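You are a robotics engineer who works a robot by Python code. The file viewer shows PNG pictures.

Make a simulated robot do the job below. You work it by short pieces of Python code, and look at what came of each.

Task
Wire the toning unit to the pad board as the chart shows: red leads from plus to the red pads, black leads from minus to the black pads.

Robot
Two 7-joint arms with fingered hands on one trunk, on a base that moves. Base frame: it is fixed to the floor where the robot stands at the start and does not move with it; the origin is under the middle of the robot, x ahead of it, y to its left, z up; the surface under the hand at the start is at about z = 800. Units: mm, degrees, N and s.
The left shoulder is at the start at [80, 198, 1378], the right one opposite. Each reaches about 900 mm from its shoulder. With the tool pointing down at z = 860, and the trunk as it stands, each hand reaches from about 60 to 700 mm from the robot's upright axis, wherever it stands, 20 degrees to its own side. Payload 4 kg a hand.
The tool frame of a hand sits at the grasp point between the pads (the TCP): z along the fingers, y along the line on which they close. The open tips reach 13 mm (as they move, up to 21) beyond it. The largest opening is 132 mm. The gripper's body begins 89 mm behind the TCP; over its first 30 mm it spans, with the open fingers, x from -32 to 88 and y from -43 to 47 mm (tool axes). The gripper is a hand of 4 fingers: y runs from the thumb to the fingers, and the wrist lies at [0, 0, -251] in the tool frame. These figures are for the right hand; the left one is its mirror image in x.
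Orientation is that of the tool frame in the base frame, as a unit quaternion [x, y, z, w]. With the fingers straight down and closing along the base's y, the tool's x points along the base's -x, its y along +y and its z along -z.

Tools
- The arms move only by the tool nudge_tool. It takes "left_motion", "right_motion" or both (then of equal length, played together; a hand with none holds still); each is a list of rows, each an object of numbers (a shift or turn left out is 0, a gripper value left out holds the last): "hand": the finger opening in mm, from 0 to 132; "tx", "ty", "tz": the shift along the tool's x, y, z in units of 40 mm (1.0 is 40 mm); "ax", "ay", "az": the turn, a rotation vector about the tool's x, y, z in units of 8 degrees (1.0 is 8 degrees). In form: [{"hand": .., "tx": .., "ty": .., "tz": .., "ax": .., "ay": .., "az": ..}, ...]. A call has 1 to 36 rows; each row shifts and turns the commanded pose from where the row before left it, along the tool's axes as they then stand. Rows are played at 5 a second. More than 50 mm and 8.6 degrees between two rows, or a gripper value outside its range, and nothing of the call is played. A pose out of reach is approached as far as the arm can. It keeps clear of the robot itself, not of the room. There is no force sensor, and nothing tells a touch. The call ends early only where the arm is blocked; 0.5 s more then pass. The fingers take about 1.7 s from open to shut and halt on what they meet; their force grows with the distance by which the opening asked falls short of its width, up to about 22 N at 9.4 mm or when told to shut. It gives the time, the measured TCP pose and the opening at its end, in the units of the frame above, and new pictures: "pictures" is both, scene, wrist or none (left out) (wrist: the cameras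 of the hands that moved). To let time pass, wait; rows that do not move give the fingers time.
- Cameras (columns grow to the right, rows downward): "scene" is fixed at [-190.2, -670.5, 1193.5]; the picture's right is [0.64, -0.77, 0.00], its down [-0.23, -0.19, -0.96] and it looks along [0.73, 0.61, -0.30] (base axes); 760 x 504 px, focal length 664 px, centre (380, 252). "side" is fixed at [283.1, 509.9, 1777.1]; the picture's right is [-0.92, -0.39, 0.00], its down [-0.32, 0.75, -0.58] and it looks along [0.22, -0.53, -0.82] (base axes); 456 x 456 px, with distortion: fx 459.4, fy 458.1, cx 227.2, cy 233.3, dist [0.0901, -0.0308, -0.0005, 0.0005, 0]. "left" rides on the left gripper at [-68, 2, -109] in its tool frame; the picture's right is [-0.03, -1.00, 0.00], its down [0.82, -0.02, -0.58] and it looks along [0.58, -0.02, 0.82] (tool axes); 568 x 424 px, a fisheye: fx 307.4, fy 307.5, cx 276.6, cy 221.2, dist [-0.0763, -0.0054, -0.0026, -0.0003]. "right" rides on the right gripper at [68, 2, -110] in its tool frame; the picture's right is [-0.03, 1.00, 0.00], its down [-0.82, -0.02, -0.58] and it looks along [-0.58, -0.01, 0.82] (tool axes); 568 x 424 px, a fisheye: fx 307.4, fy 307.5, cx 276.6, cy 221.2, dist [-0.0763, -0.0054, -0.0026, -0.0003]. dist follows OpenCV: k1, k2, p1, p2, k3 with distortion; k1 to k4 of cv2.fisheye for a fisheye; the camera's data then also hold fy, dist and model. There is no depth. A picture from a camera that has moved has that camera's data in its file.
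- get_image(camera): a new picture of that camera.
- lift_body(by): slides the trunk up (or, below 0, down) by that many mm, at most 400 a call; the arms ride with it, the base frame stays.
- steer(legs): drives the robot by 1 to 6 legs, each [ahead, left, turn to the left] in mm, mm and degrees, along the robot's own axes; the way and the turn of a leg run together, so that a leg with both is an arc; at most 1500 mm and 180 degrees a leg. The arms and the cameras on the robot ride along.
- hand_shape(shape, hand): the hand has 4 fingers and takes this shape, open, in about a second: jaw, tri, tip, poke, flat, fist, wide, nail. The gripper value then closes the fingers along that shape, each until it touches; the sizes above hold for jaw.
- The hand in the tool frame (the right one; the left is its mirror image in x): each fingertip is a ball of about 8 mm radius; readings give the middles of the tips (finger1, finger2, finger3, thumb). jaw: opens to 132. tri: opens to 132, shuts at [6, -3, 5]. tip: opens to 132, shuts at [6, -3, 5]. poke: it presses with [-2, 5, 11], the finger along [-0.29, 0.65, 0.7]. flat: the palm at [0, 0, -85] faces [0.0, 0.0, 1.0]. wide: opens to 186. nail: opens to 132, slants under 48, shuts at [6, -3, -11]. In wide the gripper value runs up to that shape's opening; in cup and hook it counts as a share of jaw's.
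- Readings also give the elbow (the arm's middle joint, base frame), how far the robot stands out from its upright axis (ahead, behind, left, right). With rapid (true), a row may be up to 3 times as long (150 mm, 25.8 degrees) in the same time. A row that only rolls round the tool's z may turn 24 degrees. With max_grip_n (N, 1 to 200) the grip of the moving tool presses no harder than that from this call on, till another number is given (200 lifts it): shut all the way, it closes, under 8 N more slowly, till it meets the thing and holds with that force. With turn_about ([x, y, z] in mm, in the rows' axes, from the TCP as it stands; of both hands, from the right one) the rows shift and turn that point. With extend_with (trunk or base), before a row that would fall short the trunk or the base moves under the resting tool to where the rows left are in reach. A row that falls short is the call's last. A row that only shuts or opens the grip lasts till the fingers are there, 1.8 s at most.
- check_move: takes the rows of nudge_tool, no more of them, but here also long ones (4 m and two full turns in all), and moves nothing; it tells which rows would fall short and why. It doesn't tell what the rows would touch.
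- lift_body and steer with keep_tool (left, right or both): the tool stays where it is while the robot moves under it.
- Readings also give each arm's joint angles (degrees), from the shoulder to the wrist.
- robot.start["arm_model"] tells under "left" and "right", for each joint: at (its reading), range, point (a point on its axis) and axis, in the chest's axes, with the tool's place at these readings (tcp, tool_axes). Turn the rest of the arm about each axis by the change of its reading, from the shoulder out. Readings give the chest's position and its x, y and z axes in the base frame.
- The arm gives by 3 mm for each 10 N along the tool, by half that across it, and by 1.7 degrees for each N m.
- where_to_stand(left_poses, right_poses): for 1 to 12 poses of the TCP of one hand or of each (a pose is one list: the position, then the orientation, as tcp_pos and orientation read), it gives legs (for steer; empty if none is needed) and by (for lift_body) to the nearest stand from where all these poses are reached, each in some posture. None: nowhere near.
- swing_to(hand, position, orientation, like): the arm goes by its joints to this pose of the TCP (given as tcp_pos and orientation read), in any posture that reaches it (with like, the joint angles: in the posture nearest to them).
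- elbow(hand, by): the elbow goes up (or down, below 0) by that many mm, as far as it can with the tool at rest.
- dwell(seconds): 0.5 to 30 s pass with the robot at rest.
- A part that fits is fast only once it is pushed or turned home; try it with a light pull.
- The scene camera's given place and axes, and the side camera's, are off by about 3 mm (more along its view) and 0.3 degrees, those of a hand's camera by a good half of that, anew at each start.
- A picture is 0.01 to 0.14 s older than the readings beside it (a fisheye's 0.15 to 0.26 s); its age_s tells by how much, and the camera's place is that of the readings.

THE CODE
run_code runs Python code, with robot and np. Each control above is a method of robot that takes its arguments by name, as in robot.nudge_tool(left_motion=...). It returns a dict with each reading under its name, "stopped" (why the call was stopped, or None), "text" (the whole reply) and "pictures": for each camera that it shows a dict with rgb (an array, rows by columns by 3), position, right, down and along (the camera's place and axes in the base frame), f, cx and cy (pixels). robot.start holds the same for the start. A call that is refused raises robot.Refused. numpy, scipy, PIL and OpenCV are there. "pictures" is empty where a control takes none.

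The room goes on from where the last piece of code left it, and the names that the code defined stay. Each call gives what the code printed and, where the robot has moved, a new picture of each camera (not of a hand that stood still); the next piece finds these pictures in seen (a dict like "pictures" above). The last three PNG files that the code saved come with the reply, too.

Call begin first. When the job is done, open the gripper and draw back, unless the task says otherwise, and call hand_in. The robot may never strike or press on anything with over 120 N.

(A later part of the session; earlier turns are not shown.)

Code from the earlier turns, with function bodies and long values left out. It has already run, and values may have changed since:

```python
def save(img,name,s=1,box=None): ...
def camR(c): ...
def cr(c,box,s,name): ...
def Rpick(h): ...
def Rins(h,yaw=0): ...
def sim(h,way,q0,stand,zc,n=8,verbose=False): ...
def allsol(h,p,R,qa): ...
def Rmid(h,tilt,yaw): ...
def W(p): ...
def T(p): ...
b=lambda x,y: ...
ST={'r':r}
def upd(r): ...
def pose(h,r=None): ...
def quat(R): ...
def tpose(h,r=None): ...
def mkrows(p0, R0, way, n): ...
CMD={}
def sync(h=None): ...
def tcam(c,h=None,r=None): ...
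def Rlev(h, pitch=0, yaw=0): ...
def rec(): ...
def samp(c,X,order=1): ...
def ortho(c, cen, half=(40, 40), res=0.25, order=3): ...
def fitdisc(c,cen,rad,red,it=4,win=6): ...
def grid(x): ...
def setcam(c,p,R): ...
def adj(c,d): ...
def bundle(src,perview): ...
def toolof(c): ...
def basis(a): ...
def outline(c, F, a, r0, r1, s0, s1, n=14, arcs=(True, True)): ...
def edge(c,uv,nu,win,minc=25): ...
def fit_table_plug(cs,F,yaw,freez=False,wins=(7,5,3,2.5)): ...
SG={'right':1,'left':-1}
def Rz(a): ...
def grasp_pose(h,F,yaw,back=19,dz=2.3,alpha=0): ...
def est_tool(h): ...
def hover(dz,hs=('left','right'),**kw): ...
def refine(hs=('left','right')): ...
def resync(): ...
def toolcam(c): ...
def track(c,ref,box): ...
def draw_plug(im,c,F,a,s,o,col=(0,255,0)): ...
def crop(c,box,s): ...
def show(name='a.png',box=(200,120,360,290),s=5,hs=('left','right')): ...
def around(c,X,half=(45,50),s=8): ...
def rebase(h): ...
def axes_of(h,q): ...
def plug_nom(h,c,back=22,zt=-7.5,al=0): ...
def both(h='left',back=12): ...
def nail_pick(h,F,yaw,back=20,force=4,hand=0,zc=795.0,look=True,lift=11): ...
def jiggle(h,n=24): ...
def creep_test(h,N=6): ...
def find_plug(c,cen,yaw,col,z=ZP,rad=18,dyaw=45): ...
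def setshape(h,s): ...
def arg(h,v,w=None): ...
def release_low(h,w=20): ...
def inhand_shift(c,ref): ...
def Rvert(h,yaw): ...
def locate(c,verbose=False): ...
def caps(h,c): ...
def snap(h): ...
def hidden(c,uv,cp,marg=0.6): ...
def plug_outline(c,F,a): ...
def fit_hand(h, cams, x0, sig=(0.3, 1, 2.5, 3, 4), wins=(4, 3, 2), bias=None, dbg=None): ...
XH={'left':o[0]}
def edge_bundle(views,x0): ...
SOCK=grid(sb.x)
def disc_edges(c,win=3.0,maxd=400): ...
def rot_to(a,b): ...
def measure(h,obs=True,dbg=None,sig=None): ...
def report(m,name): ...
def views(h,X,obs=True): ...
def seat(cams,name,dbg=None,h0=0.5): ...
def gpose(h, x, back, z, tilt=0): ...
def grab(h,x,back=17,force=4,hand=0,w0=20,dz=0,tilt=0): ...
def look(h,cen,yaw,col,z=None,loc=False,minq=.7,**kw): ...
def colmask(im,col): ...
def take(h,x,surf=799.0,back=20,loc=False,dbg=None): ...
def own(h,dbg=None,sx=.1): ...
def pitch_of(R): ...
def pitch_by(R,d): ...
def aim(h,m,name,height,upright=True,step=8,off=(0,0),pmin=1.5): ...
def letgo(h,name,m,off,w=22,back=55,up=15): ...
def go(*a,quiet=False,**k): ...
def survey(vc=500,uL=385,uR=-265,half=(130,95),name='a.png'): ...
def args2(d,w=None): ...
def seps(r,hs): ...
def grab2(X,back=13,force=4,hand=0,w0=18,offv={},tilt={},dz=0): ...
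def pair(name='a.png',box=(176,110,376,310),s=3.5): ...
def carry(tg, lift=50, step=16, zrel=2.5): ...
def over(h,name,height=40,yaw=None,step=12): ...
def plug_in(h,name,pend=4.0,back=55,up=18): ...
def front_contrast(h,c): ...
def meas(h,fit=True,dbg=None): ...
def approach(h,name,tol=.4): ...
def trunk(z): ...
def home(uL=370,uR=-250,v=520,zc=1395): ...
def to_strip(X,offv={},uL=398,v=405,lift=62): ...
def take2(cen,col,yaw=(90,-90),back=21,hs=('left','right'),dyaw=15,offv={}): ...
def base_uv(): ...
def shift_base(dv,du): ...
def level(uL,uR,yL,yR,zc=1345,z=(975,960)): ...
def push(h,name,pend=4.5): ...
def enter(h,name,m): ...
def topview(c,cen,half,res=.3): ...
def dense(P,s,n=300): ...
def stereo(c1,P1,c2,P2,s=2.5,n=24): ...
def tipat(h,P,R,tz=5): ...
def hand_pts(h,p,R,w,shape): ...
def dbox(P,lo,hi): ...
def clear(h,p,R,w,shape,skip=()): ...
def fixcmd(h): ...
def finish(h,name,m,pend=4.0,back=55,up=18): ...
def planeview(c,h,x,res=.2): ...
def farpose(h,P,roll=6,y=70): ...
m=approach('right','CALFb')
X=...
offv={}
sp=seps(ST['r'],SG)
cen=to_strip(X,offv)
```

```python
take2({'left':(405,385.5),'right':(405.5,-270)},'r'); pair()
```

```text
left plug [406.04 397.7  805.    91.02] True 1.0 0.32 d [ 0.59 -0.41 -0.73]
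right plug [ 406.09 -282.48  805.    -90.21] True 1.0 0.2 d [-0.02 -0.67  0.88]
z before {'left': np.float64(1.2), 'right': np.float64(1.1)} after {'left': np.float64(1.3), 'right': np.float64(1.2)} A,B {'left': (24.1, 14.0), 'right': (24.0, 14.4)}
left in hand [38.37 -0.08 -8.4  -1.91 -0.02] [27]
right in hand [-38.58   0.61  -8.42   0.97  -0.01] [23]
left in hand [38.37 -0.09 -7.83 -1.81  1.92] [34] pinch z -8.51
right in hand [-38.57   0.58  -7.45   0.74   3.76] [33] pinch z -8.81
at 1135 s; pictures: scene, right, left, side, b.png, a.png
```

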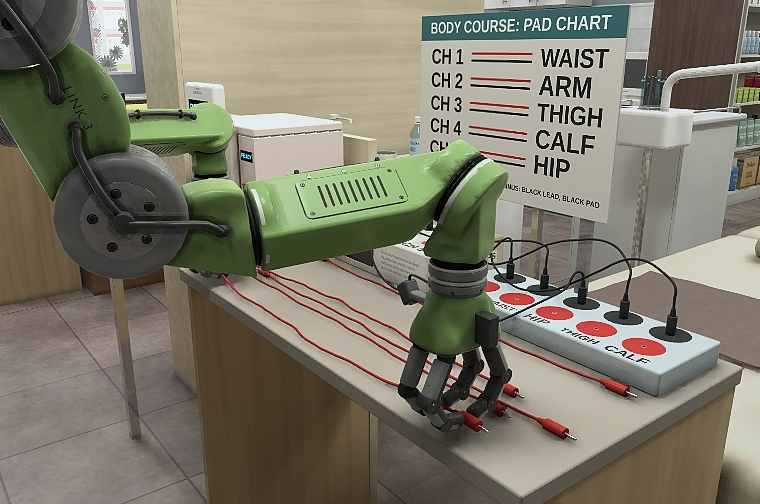

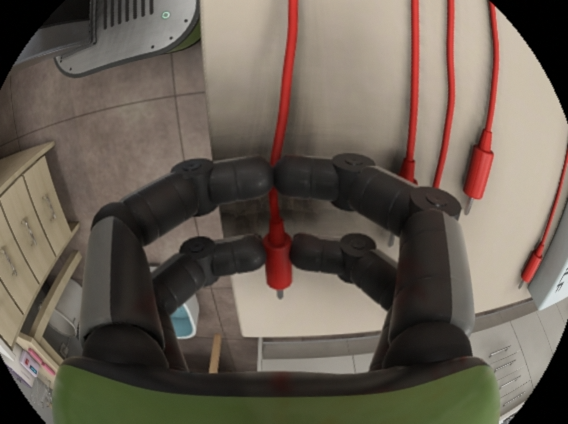

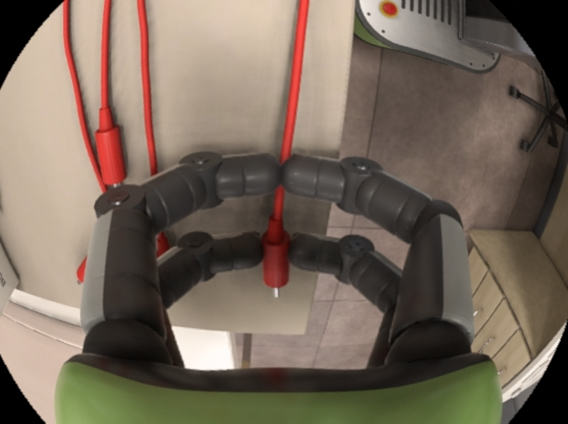

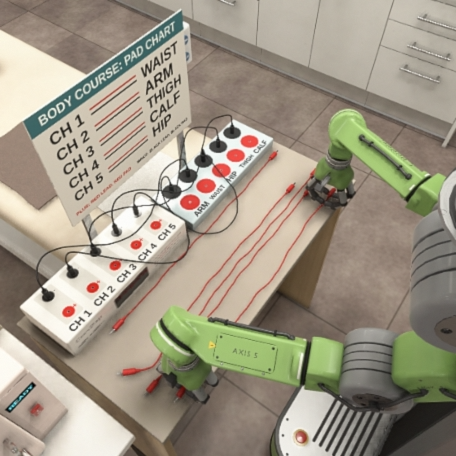

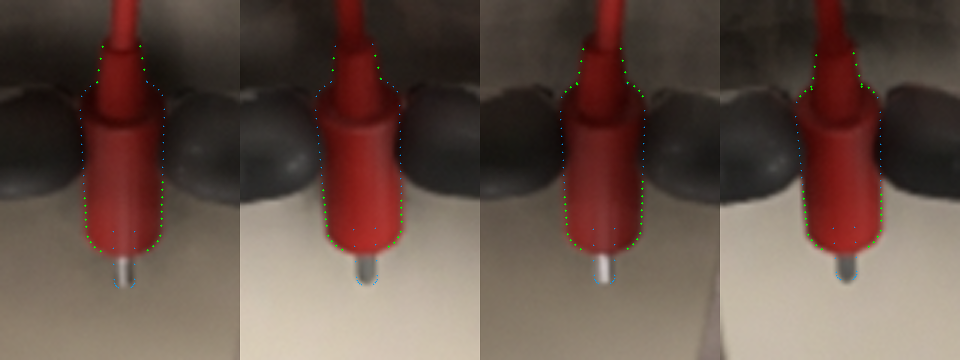

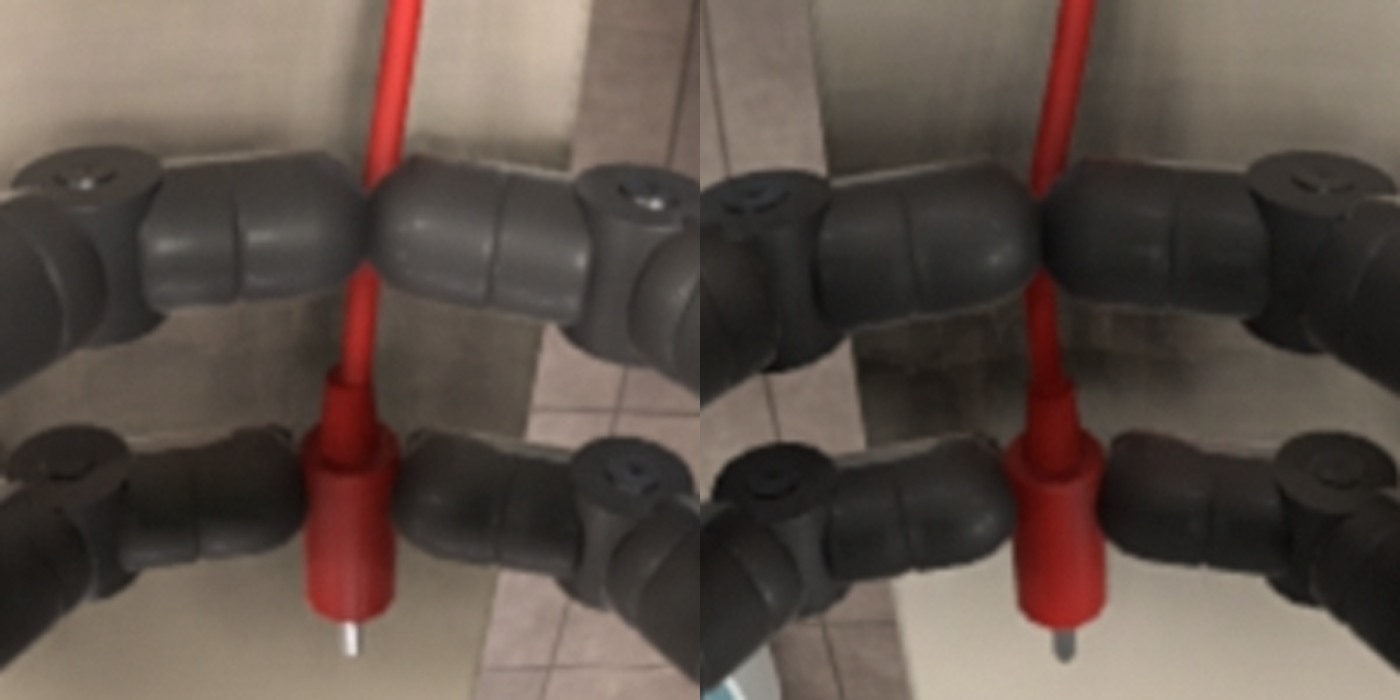

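```python
level(262,-150,18,18)
shift_base(-32,-61)
go(L=((605,140,955),Rlev('left',6,23)),R=((605,-165,925),Rlev('right',6,21)),step=9,astep=3,hold=2)
dbg=[]; own('left',dbg); own('right',dbg); save(np.hstack(dbg),'b.png',.6)
b_=robot.get_image(camera='side')['pictures']['side']; save(b_['rgb'],'a.png',4,(60,130,340,380))
```

```text
left at [629.3 263.4 976.5] err [-0.7  1.4  1.5] [-0.2 -0.2  0. ] w 2.8 q [18, -36, 61, 60, 94, -42, 13] zc 1346.3
right at [ 630.5 -150.7  959.9] err [ 0.5 -0.7 -0.1] [ 0.2  0.  -0.2] w 3.0 q [15, -20, 26, 85, 84, -39, 24] zc 1346.3
base [ -5.46 -16.47] -12.4
left at [604.6 141.2 953.8] err [-0.4  1.2 -1.2] [-0.4 -0.   0.2] w 2.8 q [10, -30, 53, 60, 101, -38, 5] zc 1347.4
right at [ 605.3 -165.2  924.8] err [ 0.3 -0.2 -0.2] [-0.1  0.  -0.2] w 3.0 q [8, -14, 17, 81, 96, -33, 8] zc 1347.4
left in hand [38.36  0.14 -6.91 -1.3   3.3 ] [33] pinch z -8.09
right in hand [-38.56   0.62  -6.29   1.11   4.38] [31] pinch z -7.87
at 1152 s; pictures: scene, right, left, side, b.png, a.png
```

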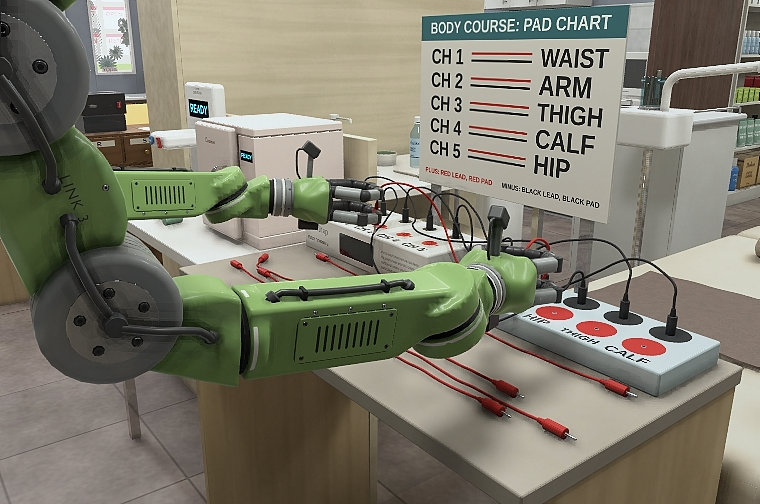

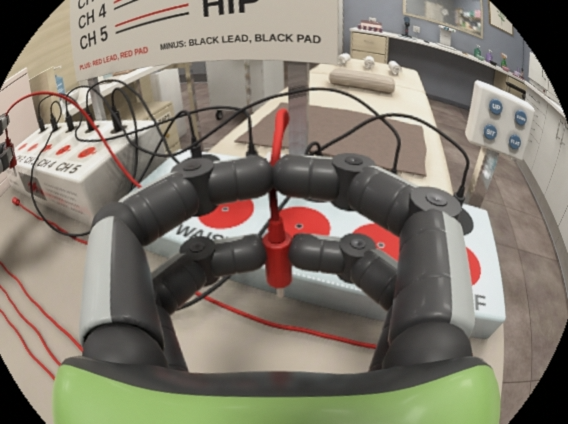

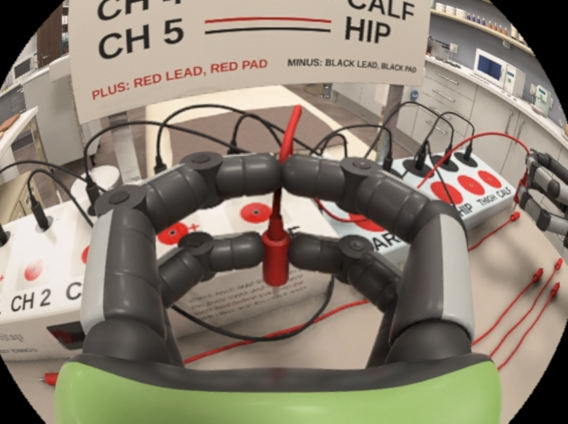

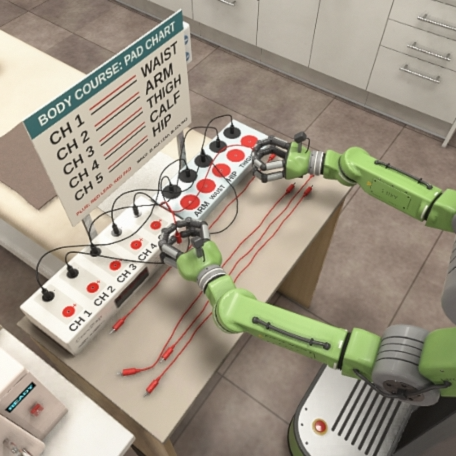

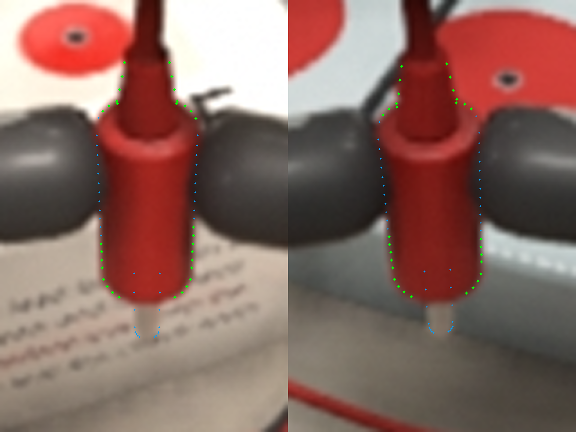

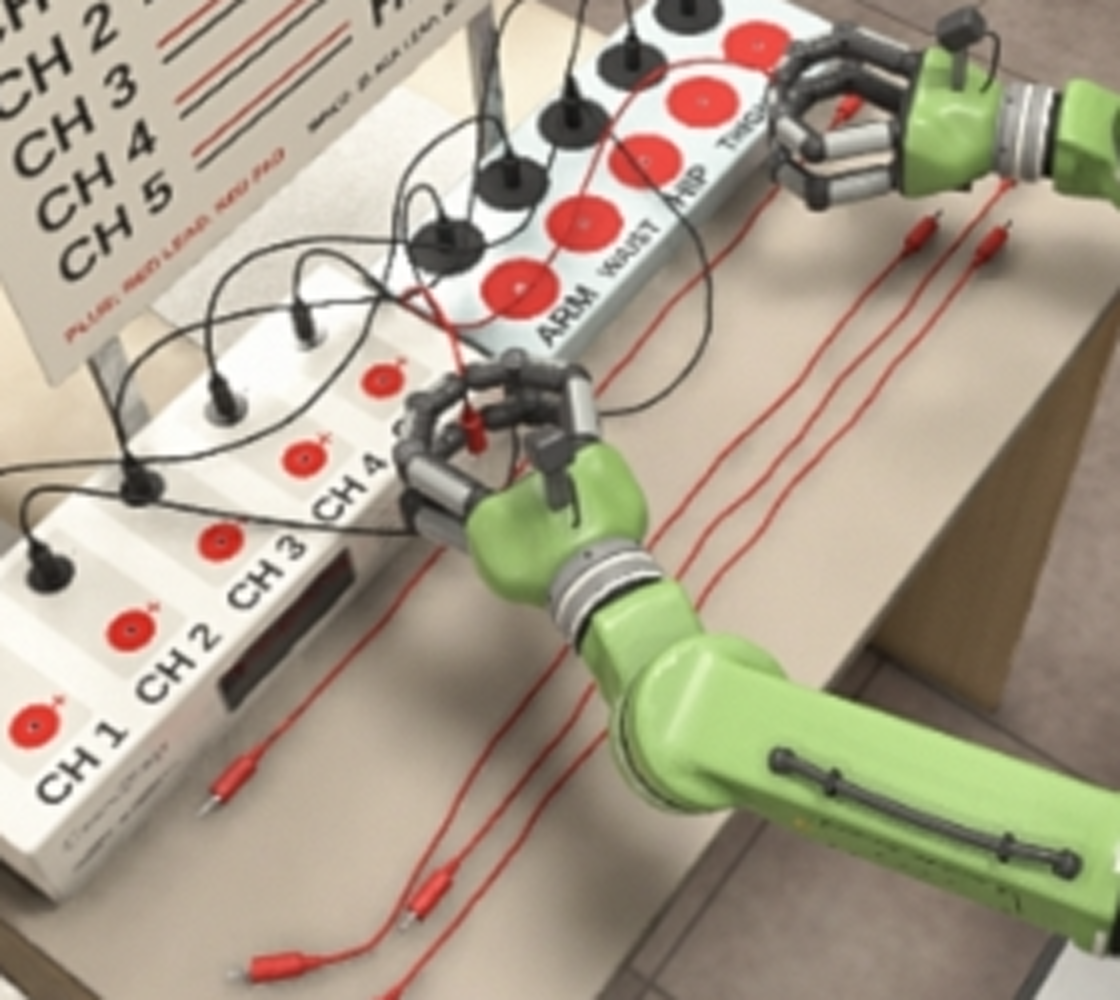

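```python
CMD['left']=(CMD['left'][0],CMD['left'][1]); Rl=Rlev('left',4,20); Rr=Rlev('right',5,19)
pL,_=over('left','5r',33,20)
go(L=[((660,130,962),Rl),(pL,Rl)],R=[((640,-160,935),Rr),((675,-158,935),Rr)],step=8,astep=3,hold=2)
dbg=[]; own('left',dbg); save(dbg[0],'b.png',.6)
c=locate(snap('left')); save(c['rgb'],'a.png',2); print(c['nedge'],clear('left',*CMD['left'],3,'nail'),front_contrast('left',c))
b_=robot.get_image(camera='side')['pictures']['side']; save(b_['rgb'],'c.png',5,(100,120,300,280))
```

```text
left at [702.6 115.4 956. ] err [-0.5 -0.3 -1. ] [-0.2 -0.  -0.1] w 2.8 q [3, -7, 39, 49, 107, -27, -6] zc 1346.7
right at [ 674.3 -158.7  934.9] err [-0.7 -0.7 -0.1] [0.1 0.3 0.1] w 3.0 q [4, -2, 15, 71, 97, -27, 5] zc 1346.7
left in hand [38.35  0.15 -6.81 -1.28  3.42] [33] pinch z -8.03
188 {} (np.float32(60.715515), np.float32(113.72287))
at 1156 s; pictures: scene, right, left, side, b.png, a.png, c.png
```

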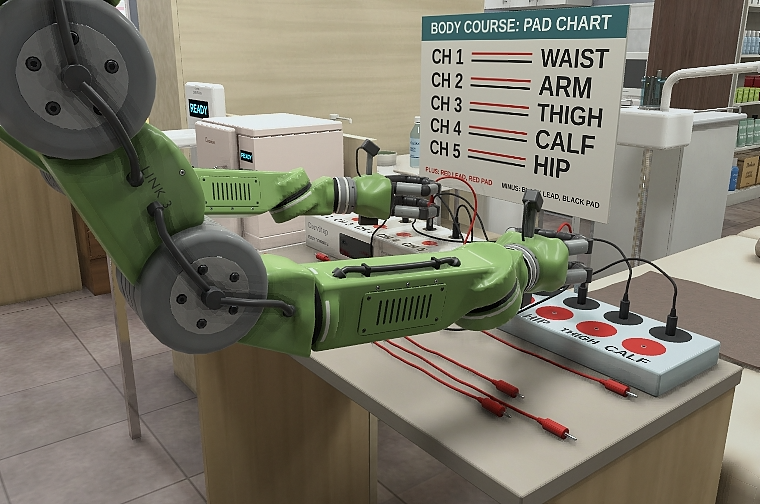

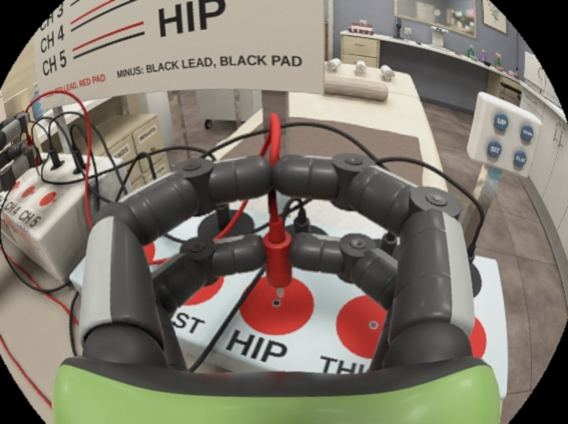

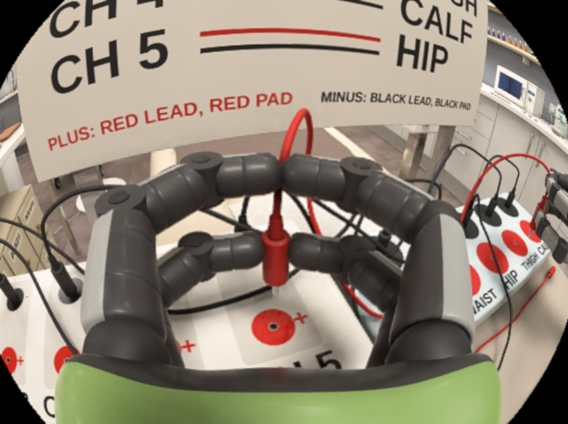

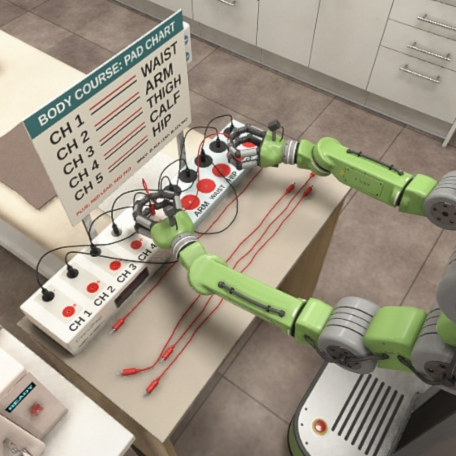

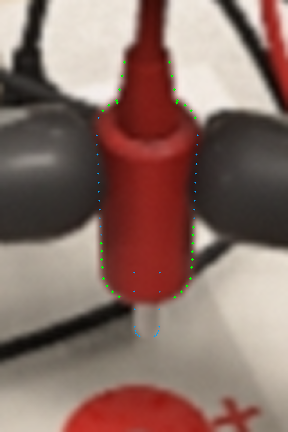

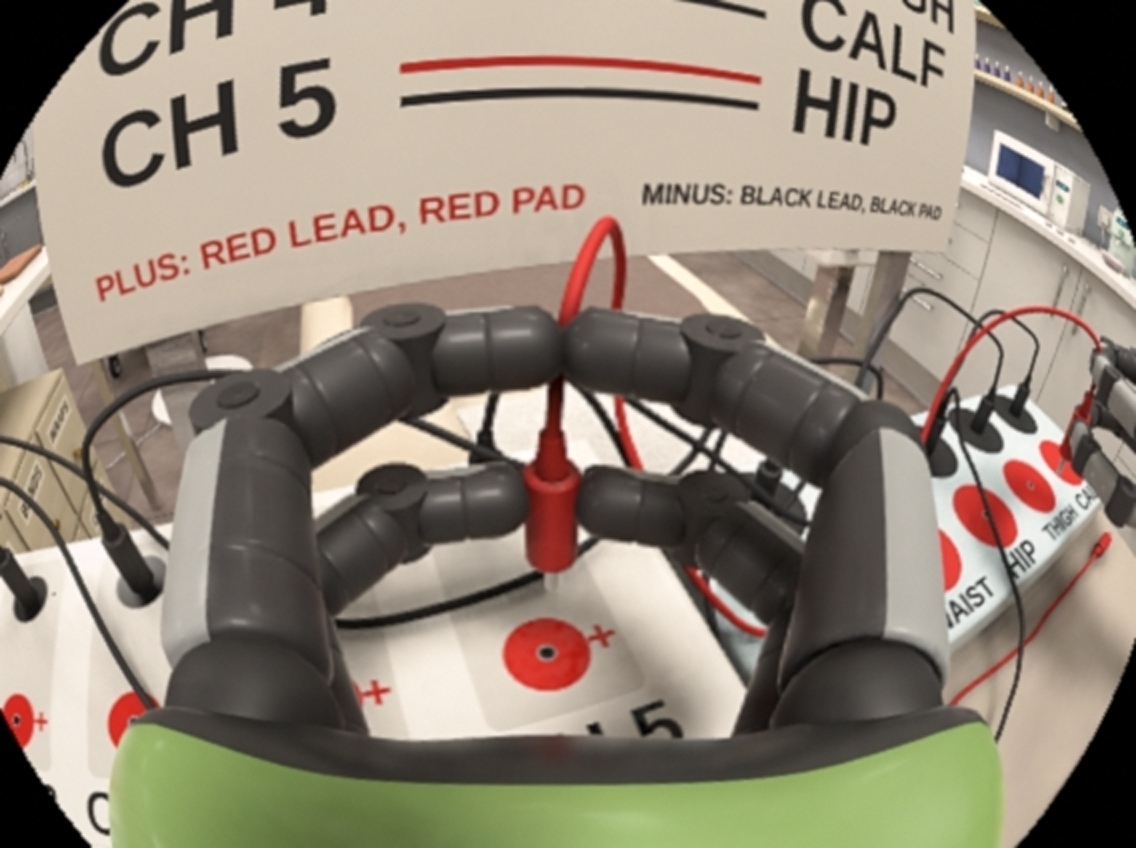

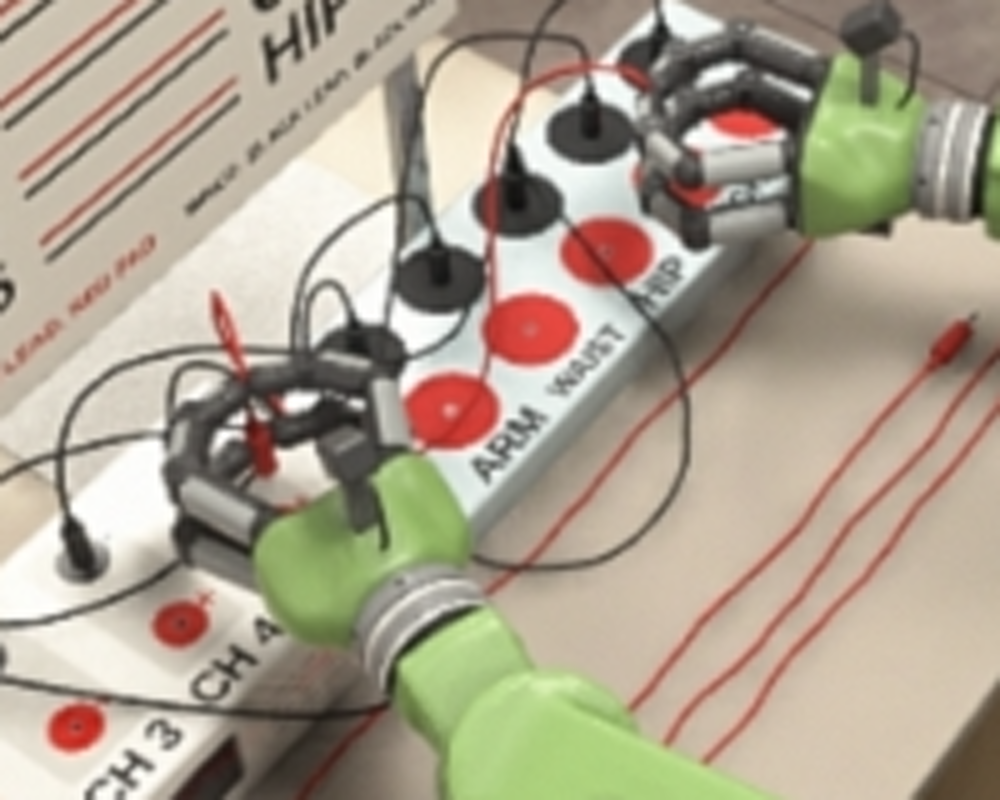

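```python
m=approach('left','5r'); c=m['c']; dbg=[]
x0=XH['left'].copy(); o=fit_hand('left',[c],x0,sig=(.03,.5,.7,.7,1.0),wins=(3,2),dbg=dbg); print(o[0]-x0,o[3],front_contrast('left',c)); save(np.hstack(dbg),'b.png')
```

```text
tip-sock [ 1.7  -1.18 31.12] tilt [-1.09 -1.16] x [38.35  0.19 -6.81 -1.22  3.37] [33] 188
tip-sock [-0.27 -0.12 13.32] tilt [ 0.11 -0.01] x [38.35  0.02 -6.65 -1.54  3.7 ] [33] 258
tip-sock [0.08 0.25 3.34] tilt [ 0.14 -0.03] x [38.35  0.02 -6.65 -1.54  3.7 ] None 280
[-0.    0.12 -0.62  0.23 -1.1 ] [34] (np.float32(18.665745), np.float32(106.395355))
at 1161 s; pictures: scene, left, side, b.png
```

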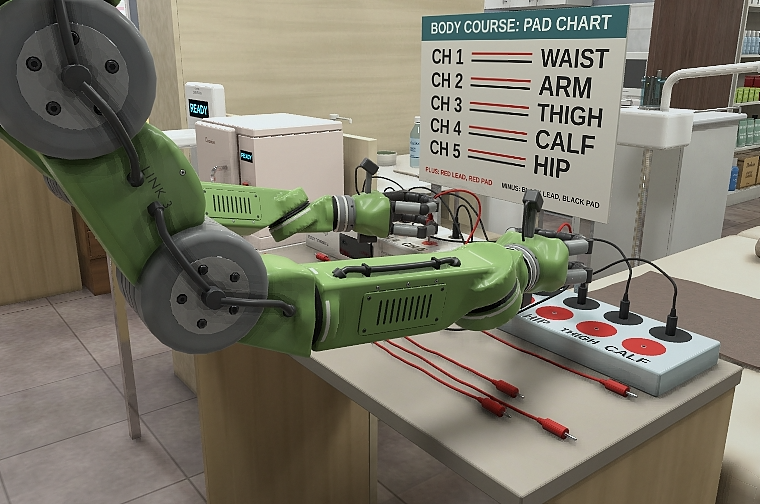

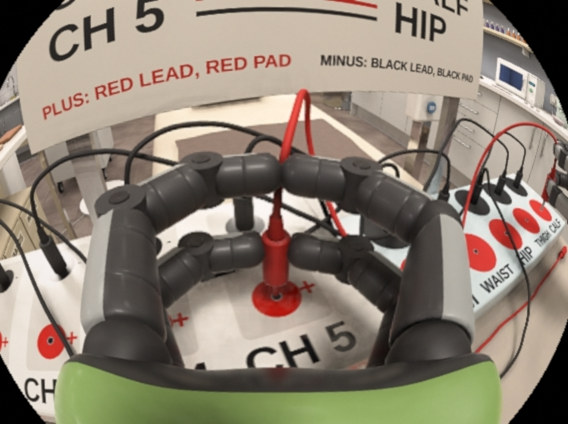

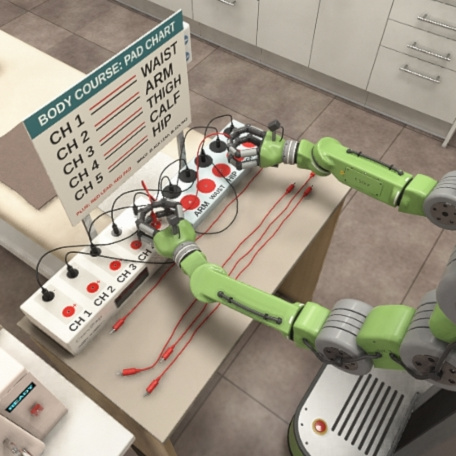

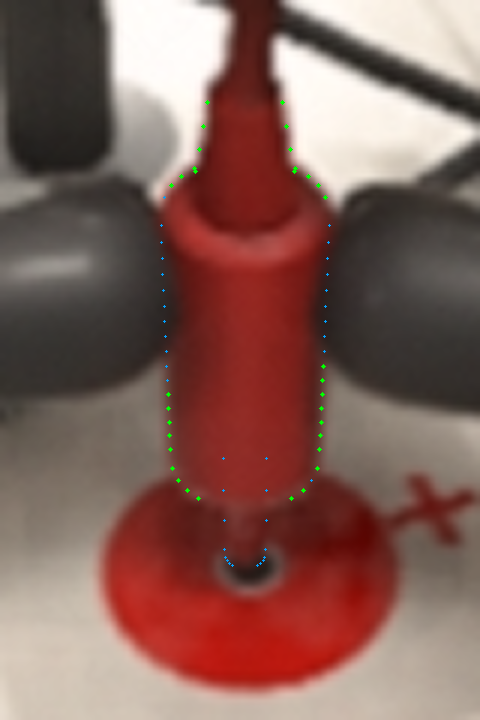

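```python
save(finish('left','5r',m),'a.png')
```

```text
enter: rigid tip-sock [ 0.21  1.   -3.44] refit [-0.27  0.17 -3.46] [-0.   -0.62  0.07 -1.52 -1.03]
push (depth,lag): [(5.8, 1.2), (7.4, 2.1), (8.3, 3.7), (9.6, 4.9), (12.7, 4.3), (13.2, 5.3), (13.9, 6.1), (14.2, 7.3)]
light pull: rose 0.82
seat 5r [-0.08  0.58 -1.    0.04 -0.01] [56]
at 1178 s; pictures: scene, left, side, a.png
```

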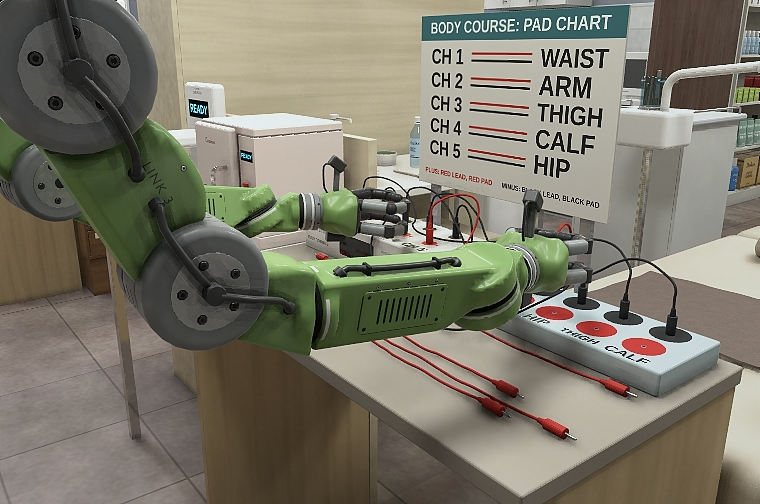

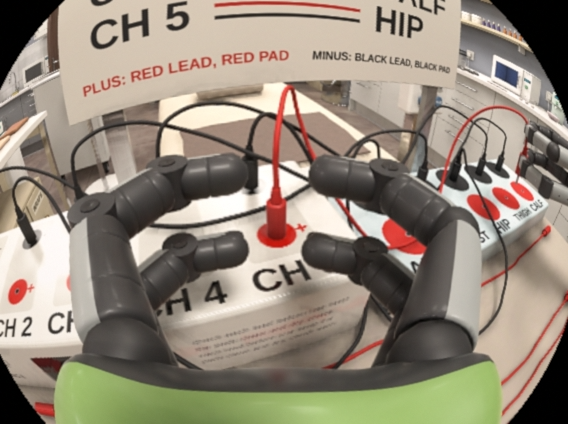

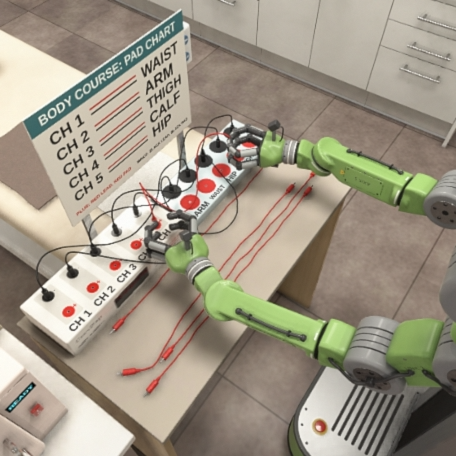

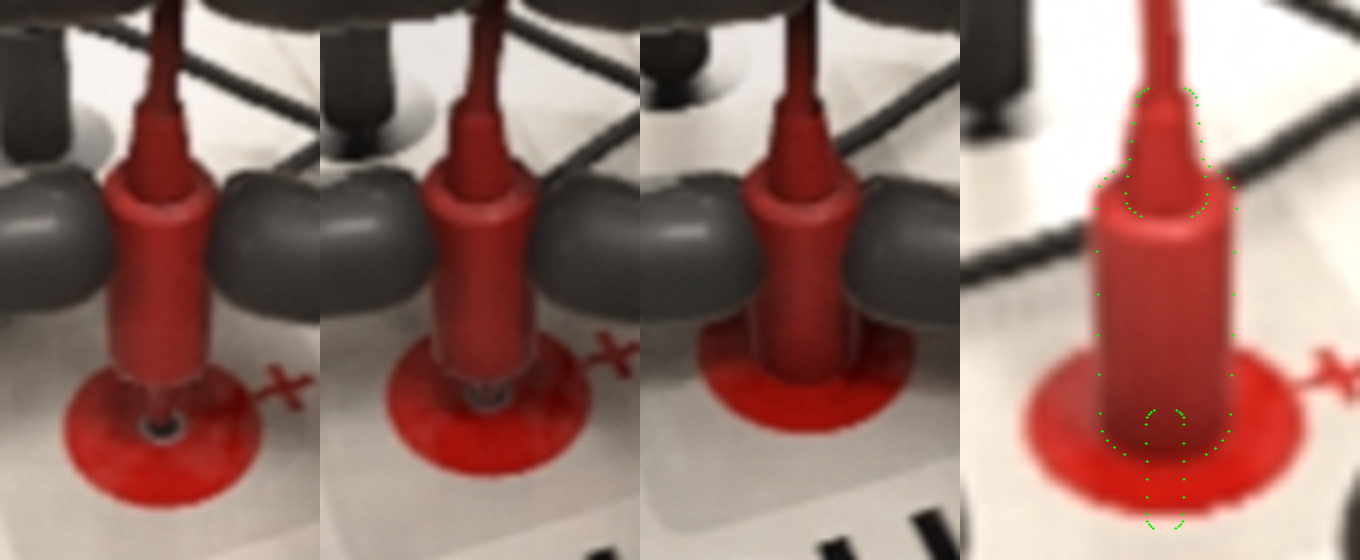

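```python
go(L=((610,190,975),Rlev('left',20,24)),step=12,astep=3,quiet=True)
dbg=[]
go(R=over('right','HIPr',45),step=8,hold=1); own('right',dbg)
go(R=over('right','HIPr',27),step=8,hold=2); own('right',dbg)
c=locate(snap('right')); save(c['rgb'],'a.png',2); print(c['nedge'],clear('right',*CMD['right'],3,'nail'),front_contrast('right',c)); save(np.hstack(dbg),'b.png',.6)
```

```text
right at [ 700.2 -147.9  928.8] err [-0.3 -1.3  0.1] [0.2 0.3 0.1] w 2.9 q [2, 6, 8, 67, 103, -25, -3] zc 1350.7
right in hand [-38.54   0.95  -6.86   1.7    1.69] [33] pinch z -7.46
right at [ 700.7 -146.6  912.1] err [-0.8 -0.8  1.5] [0.2 0.2 0.2] w 2.9 q [2, 10, 4, 65, 111, -26, -11] zc 1350.7
right in hand [-38.54   0.54  -6.29   1.16   1.38] [33] pinch z -6.78
222 {} (np.float32(56.825928), np.float32(61.60697))
at 1182 s; pictures: scene, right, left, side, a.png, b.png
```

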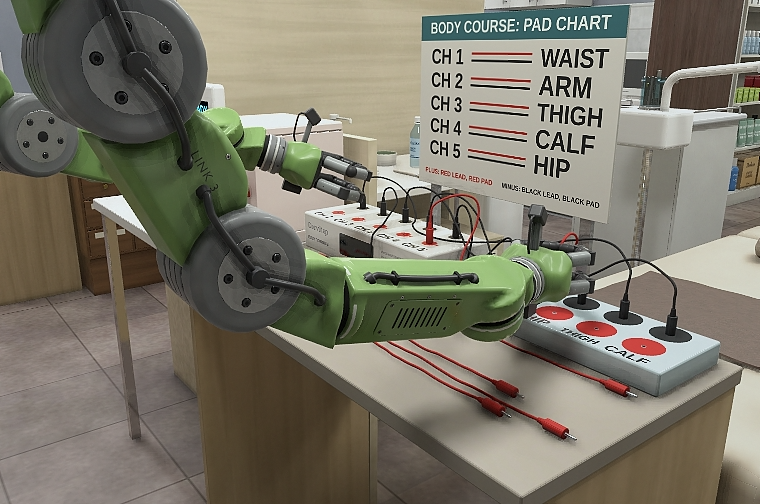

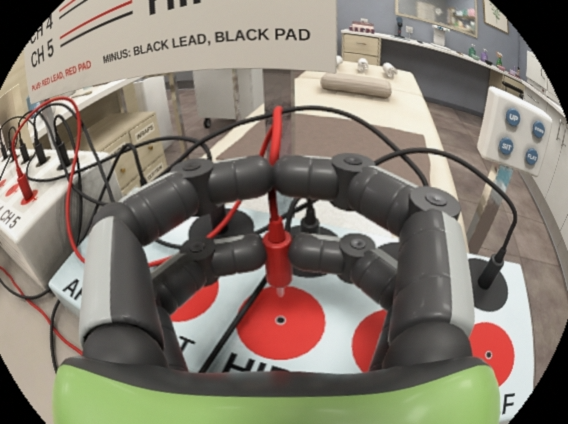

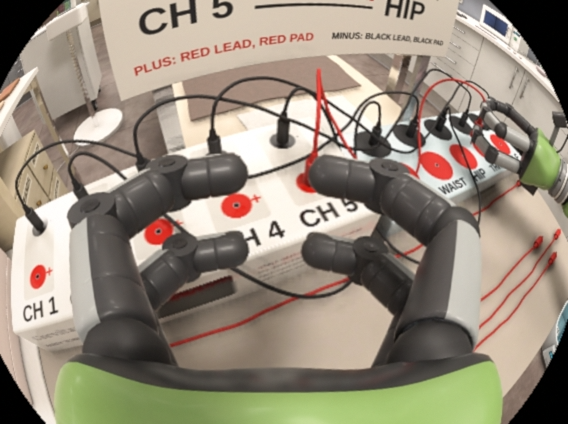

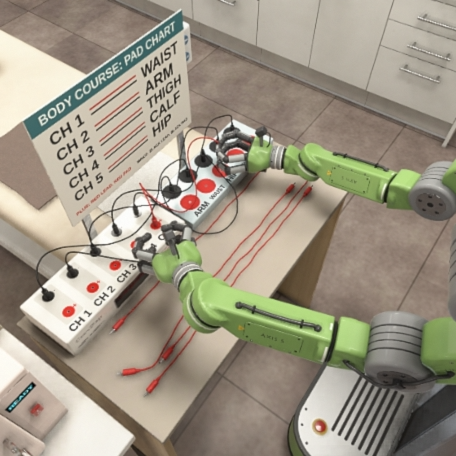

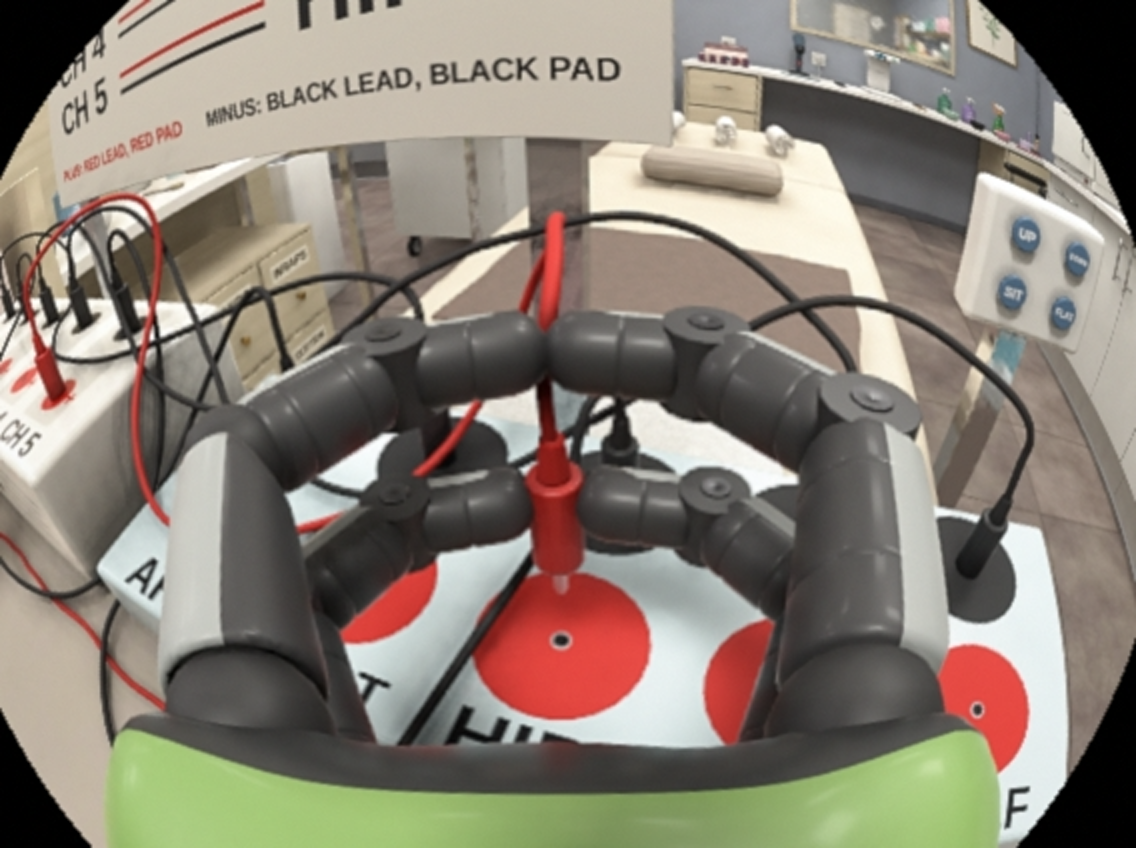

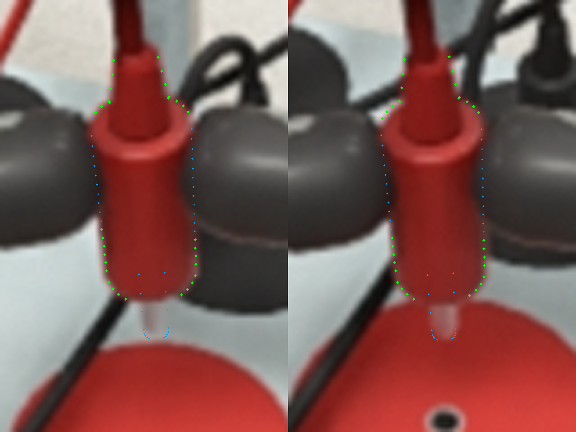

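```python
XH['right']=np.array([-38.54,0.62,-6.2,1.2,2.6])
def approach2(h,name,tol=.4):
    m=meas(h,False); report(m,name); aim(h,m,name,11,step=9)
    m=meas(h,False); aim(h,m,name,4,step=4)
    for i in range(4):
        m=meas(h,False); e=m['tip']-SOCK[name]
        if np.hypot(e[0],e[1])<tol and e[2]<4.3: break
        aim(h,m,name,2.5,upright=False,step=2)
    m=meas(h,False); report(m,name); return m
m=approach2('right','HIPr'); c=m['c']; dbg=[]
x0=XH['right'].copy(); o=fit_hand('right',[c],x0,sig=(.03,.5,.7,.7,1.0),wins=(3,2),dbg=dbg); print(o[0]-x0,o[3],front_contrast('right',c))
im,o_=around(c,m['F']-m['a']*10,(40,60),6); draw_plug(im,c,m['F'],m['a'],6,o_); save(np.hstack(dbg+[im]),'b.png')
```

```text
tip-sock [ 0.39 -0.34 26.19] tilt [-2.15 -1.82] x [-38.54   0.62  -6.2    1.2    2.6 ] None 222
tip-sock [-0.25 -0.1   3.67] tilt [-0.27  0.02] x [-38.54   0.62  -6.2    1.2    2.6 ] None 224
[-0.    0.02  0.19 -0.17  0.87] [28] (np.float32(11.842293), np.float32(60.223324))
at 1184 s; pictures: scene, right, side, b.png
```

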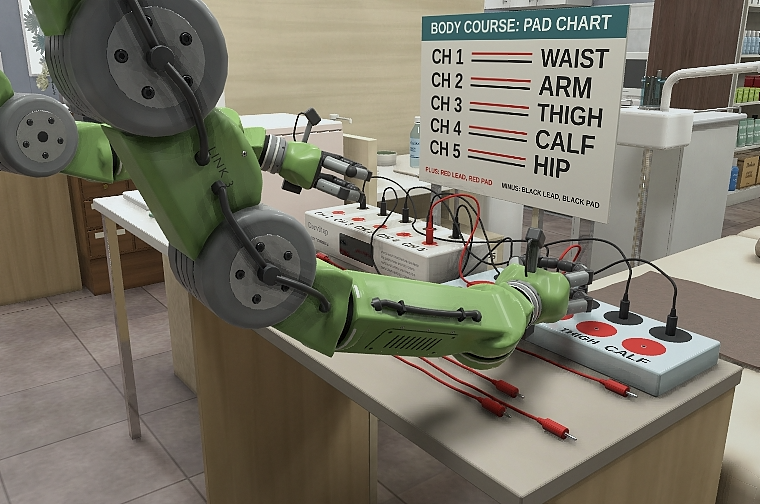

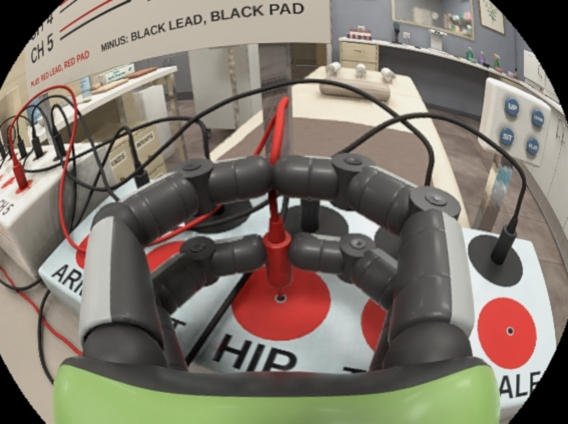

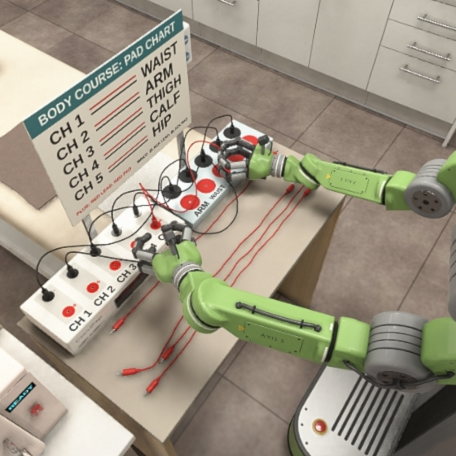

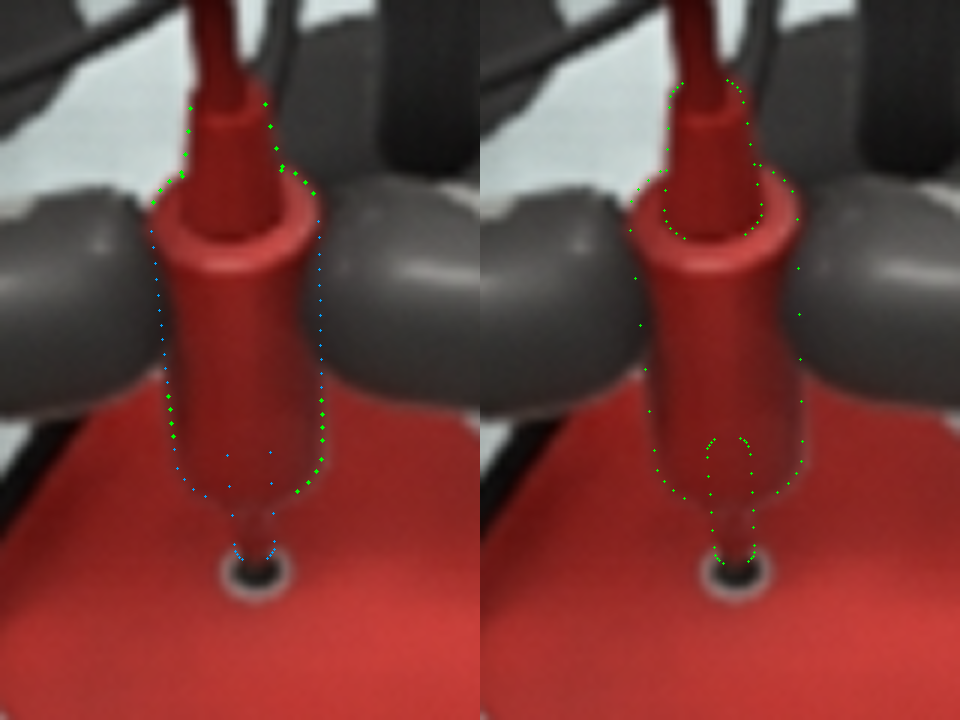

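```python
save(finish('right','HIPr',m),'a.png')
```

```text
enter: rigid tip-sock [-0.65 -0.05 -3.48] refit [-0.04  0.1  -3.51] [ 0.    0.04  0.68  0.03 -0.25]
push (depth,lag): [(6.5, 0.3), (7.5, 1.8), (8.6, 3.2), (9.3, 5.1), (12.9, 3.9), (13.7, 4.6), (13.9, 5.9)]
light pull: rose 0.66
seat HIPr [ 0.09 -0.25  0.15 -0.03  0.07] [56]
at 1199 s; pictures: scene, right, side, a.png
```

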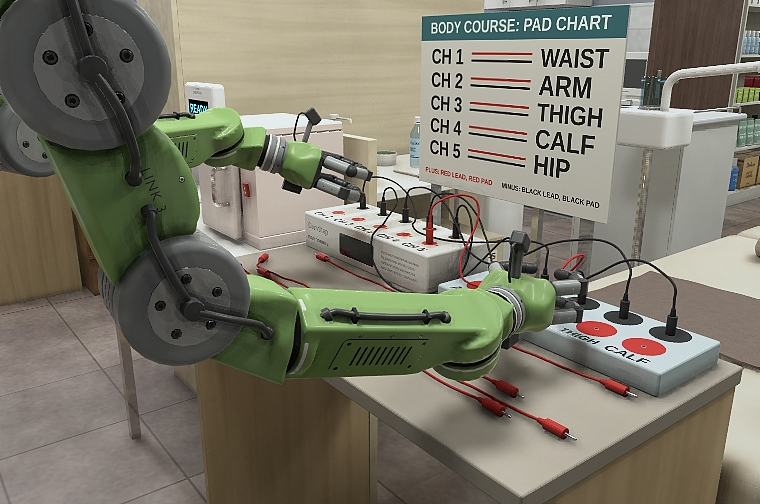

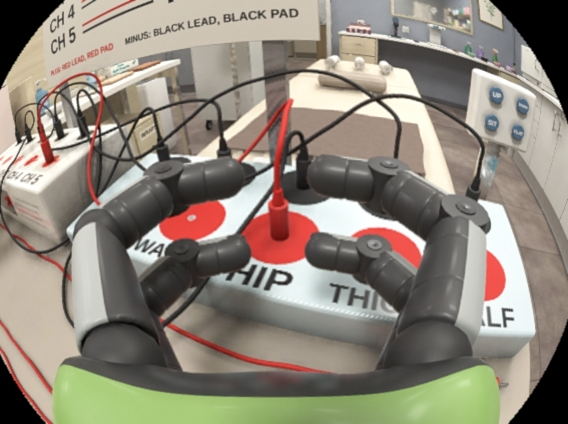

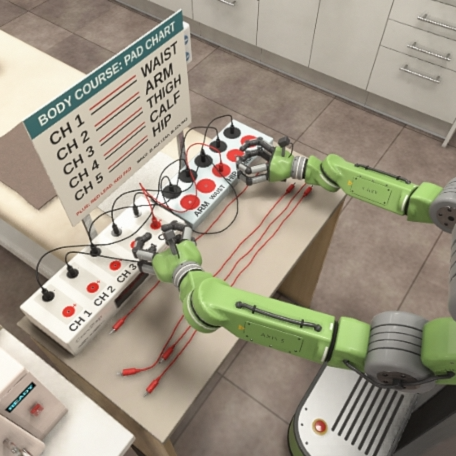

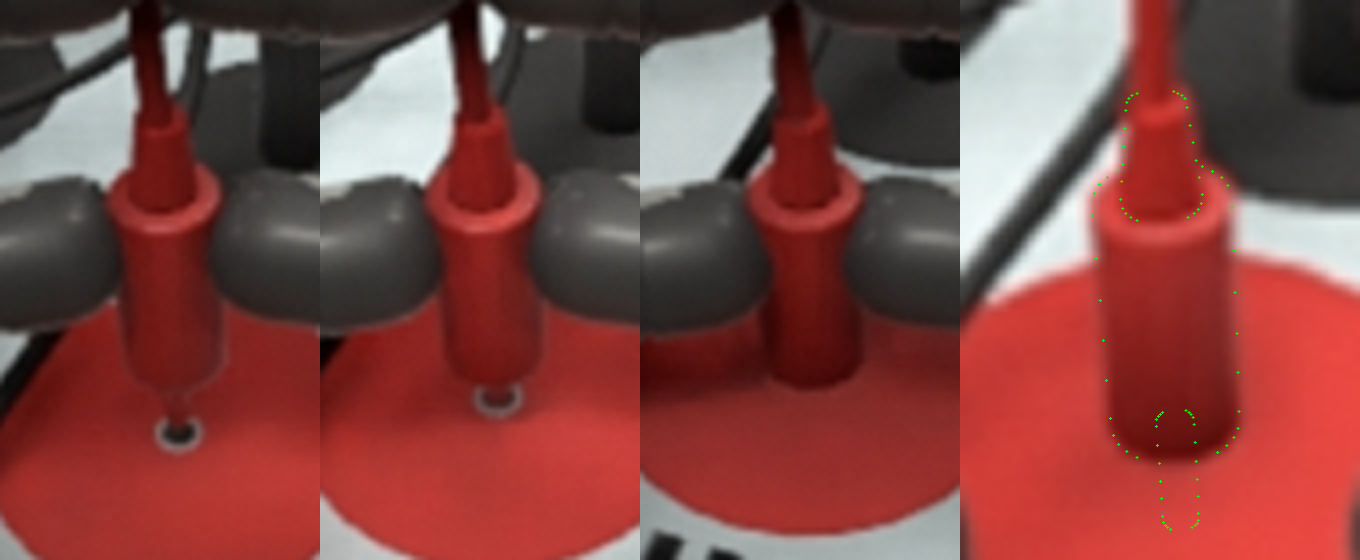

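```python
go(R=((615,-165,930),Rlev('right',15,24)),step=12,astep=4,quiet=True)
go(L=((620,270,985),Rlev('left',30,26)),R=((625,-70,955),Rlev('right',38,30)),wr=120,wl=120,step=12,astep=4,hold=4)
c=locate(snap('right')); save(c['rgb'],'a.png',2.5); cA=c; cL=locate(snap('left')); save(cL['rgb'],'c.png',2)
save(topview(c,np.array([700,-50,832.8]),(80,140),.3),'b.png'); print(c['position'])
```

```text
left at [620.6 271.4 985.5] err [0.6 1.4 0.5] [-0.1  0.   0.1] w 119.6 q [27, -22, 74, 44, 72, -73, 46] zc 1348.1
right at [625.1 -68.6 956.5] err [0.1 1.4 1.5] [-0.2  0.3 -0.3] w 118.5 q [-7, -10, 40, 78, 40, -70, 84] zc 1348.1
[ 588.52  -94.26 1077.82]
at 1203 s; pictures: scene, right, left, side, a.png, c.png, b.png
```

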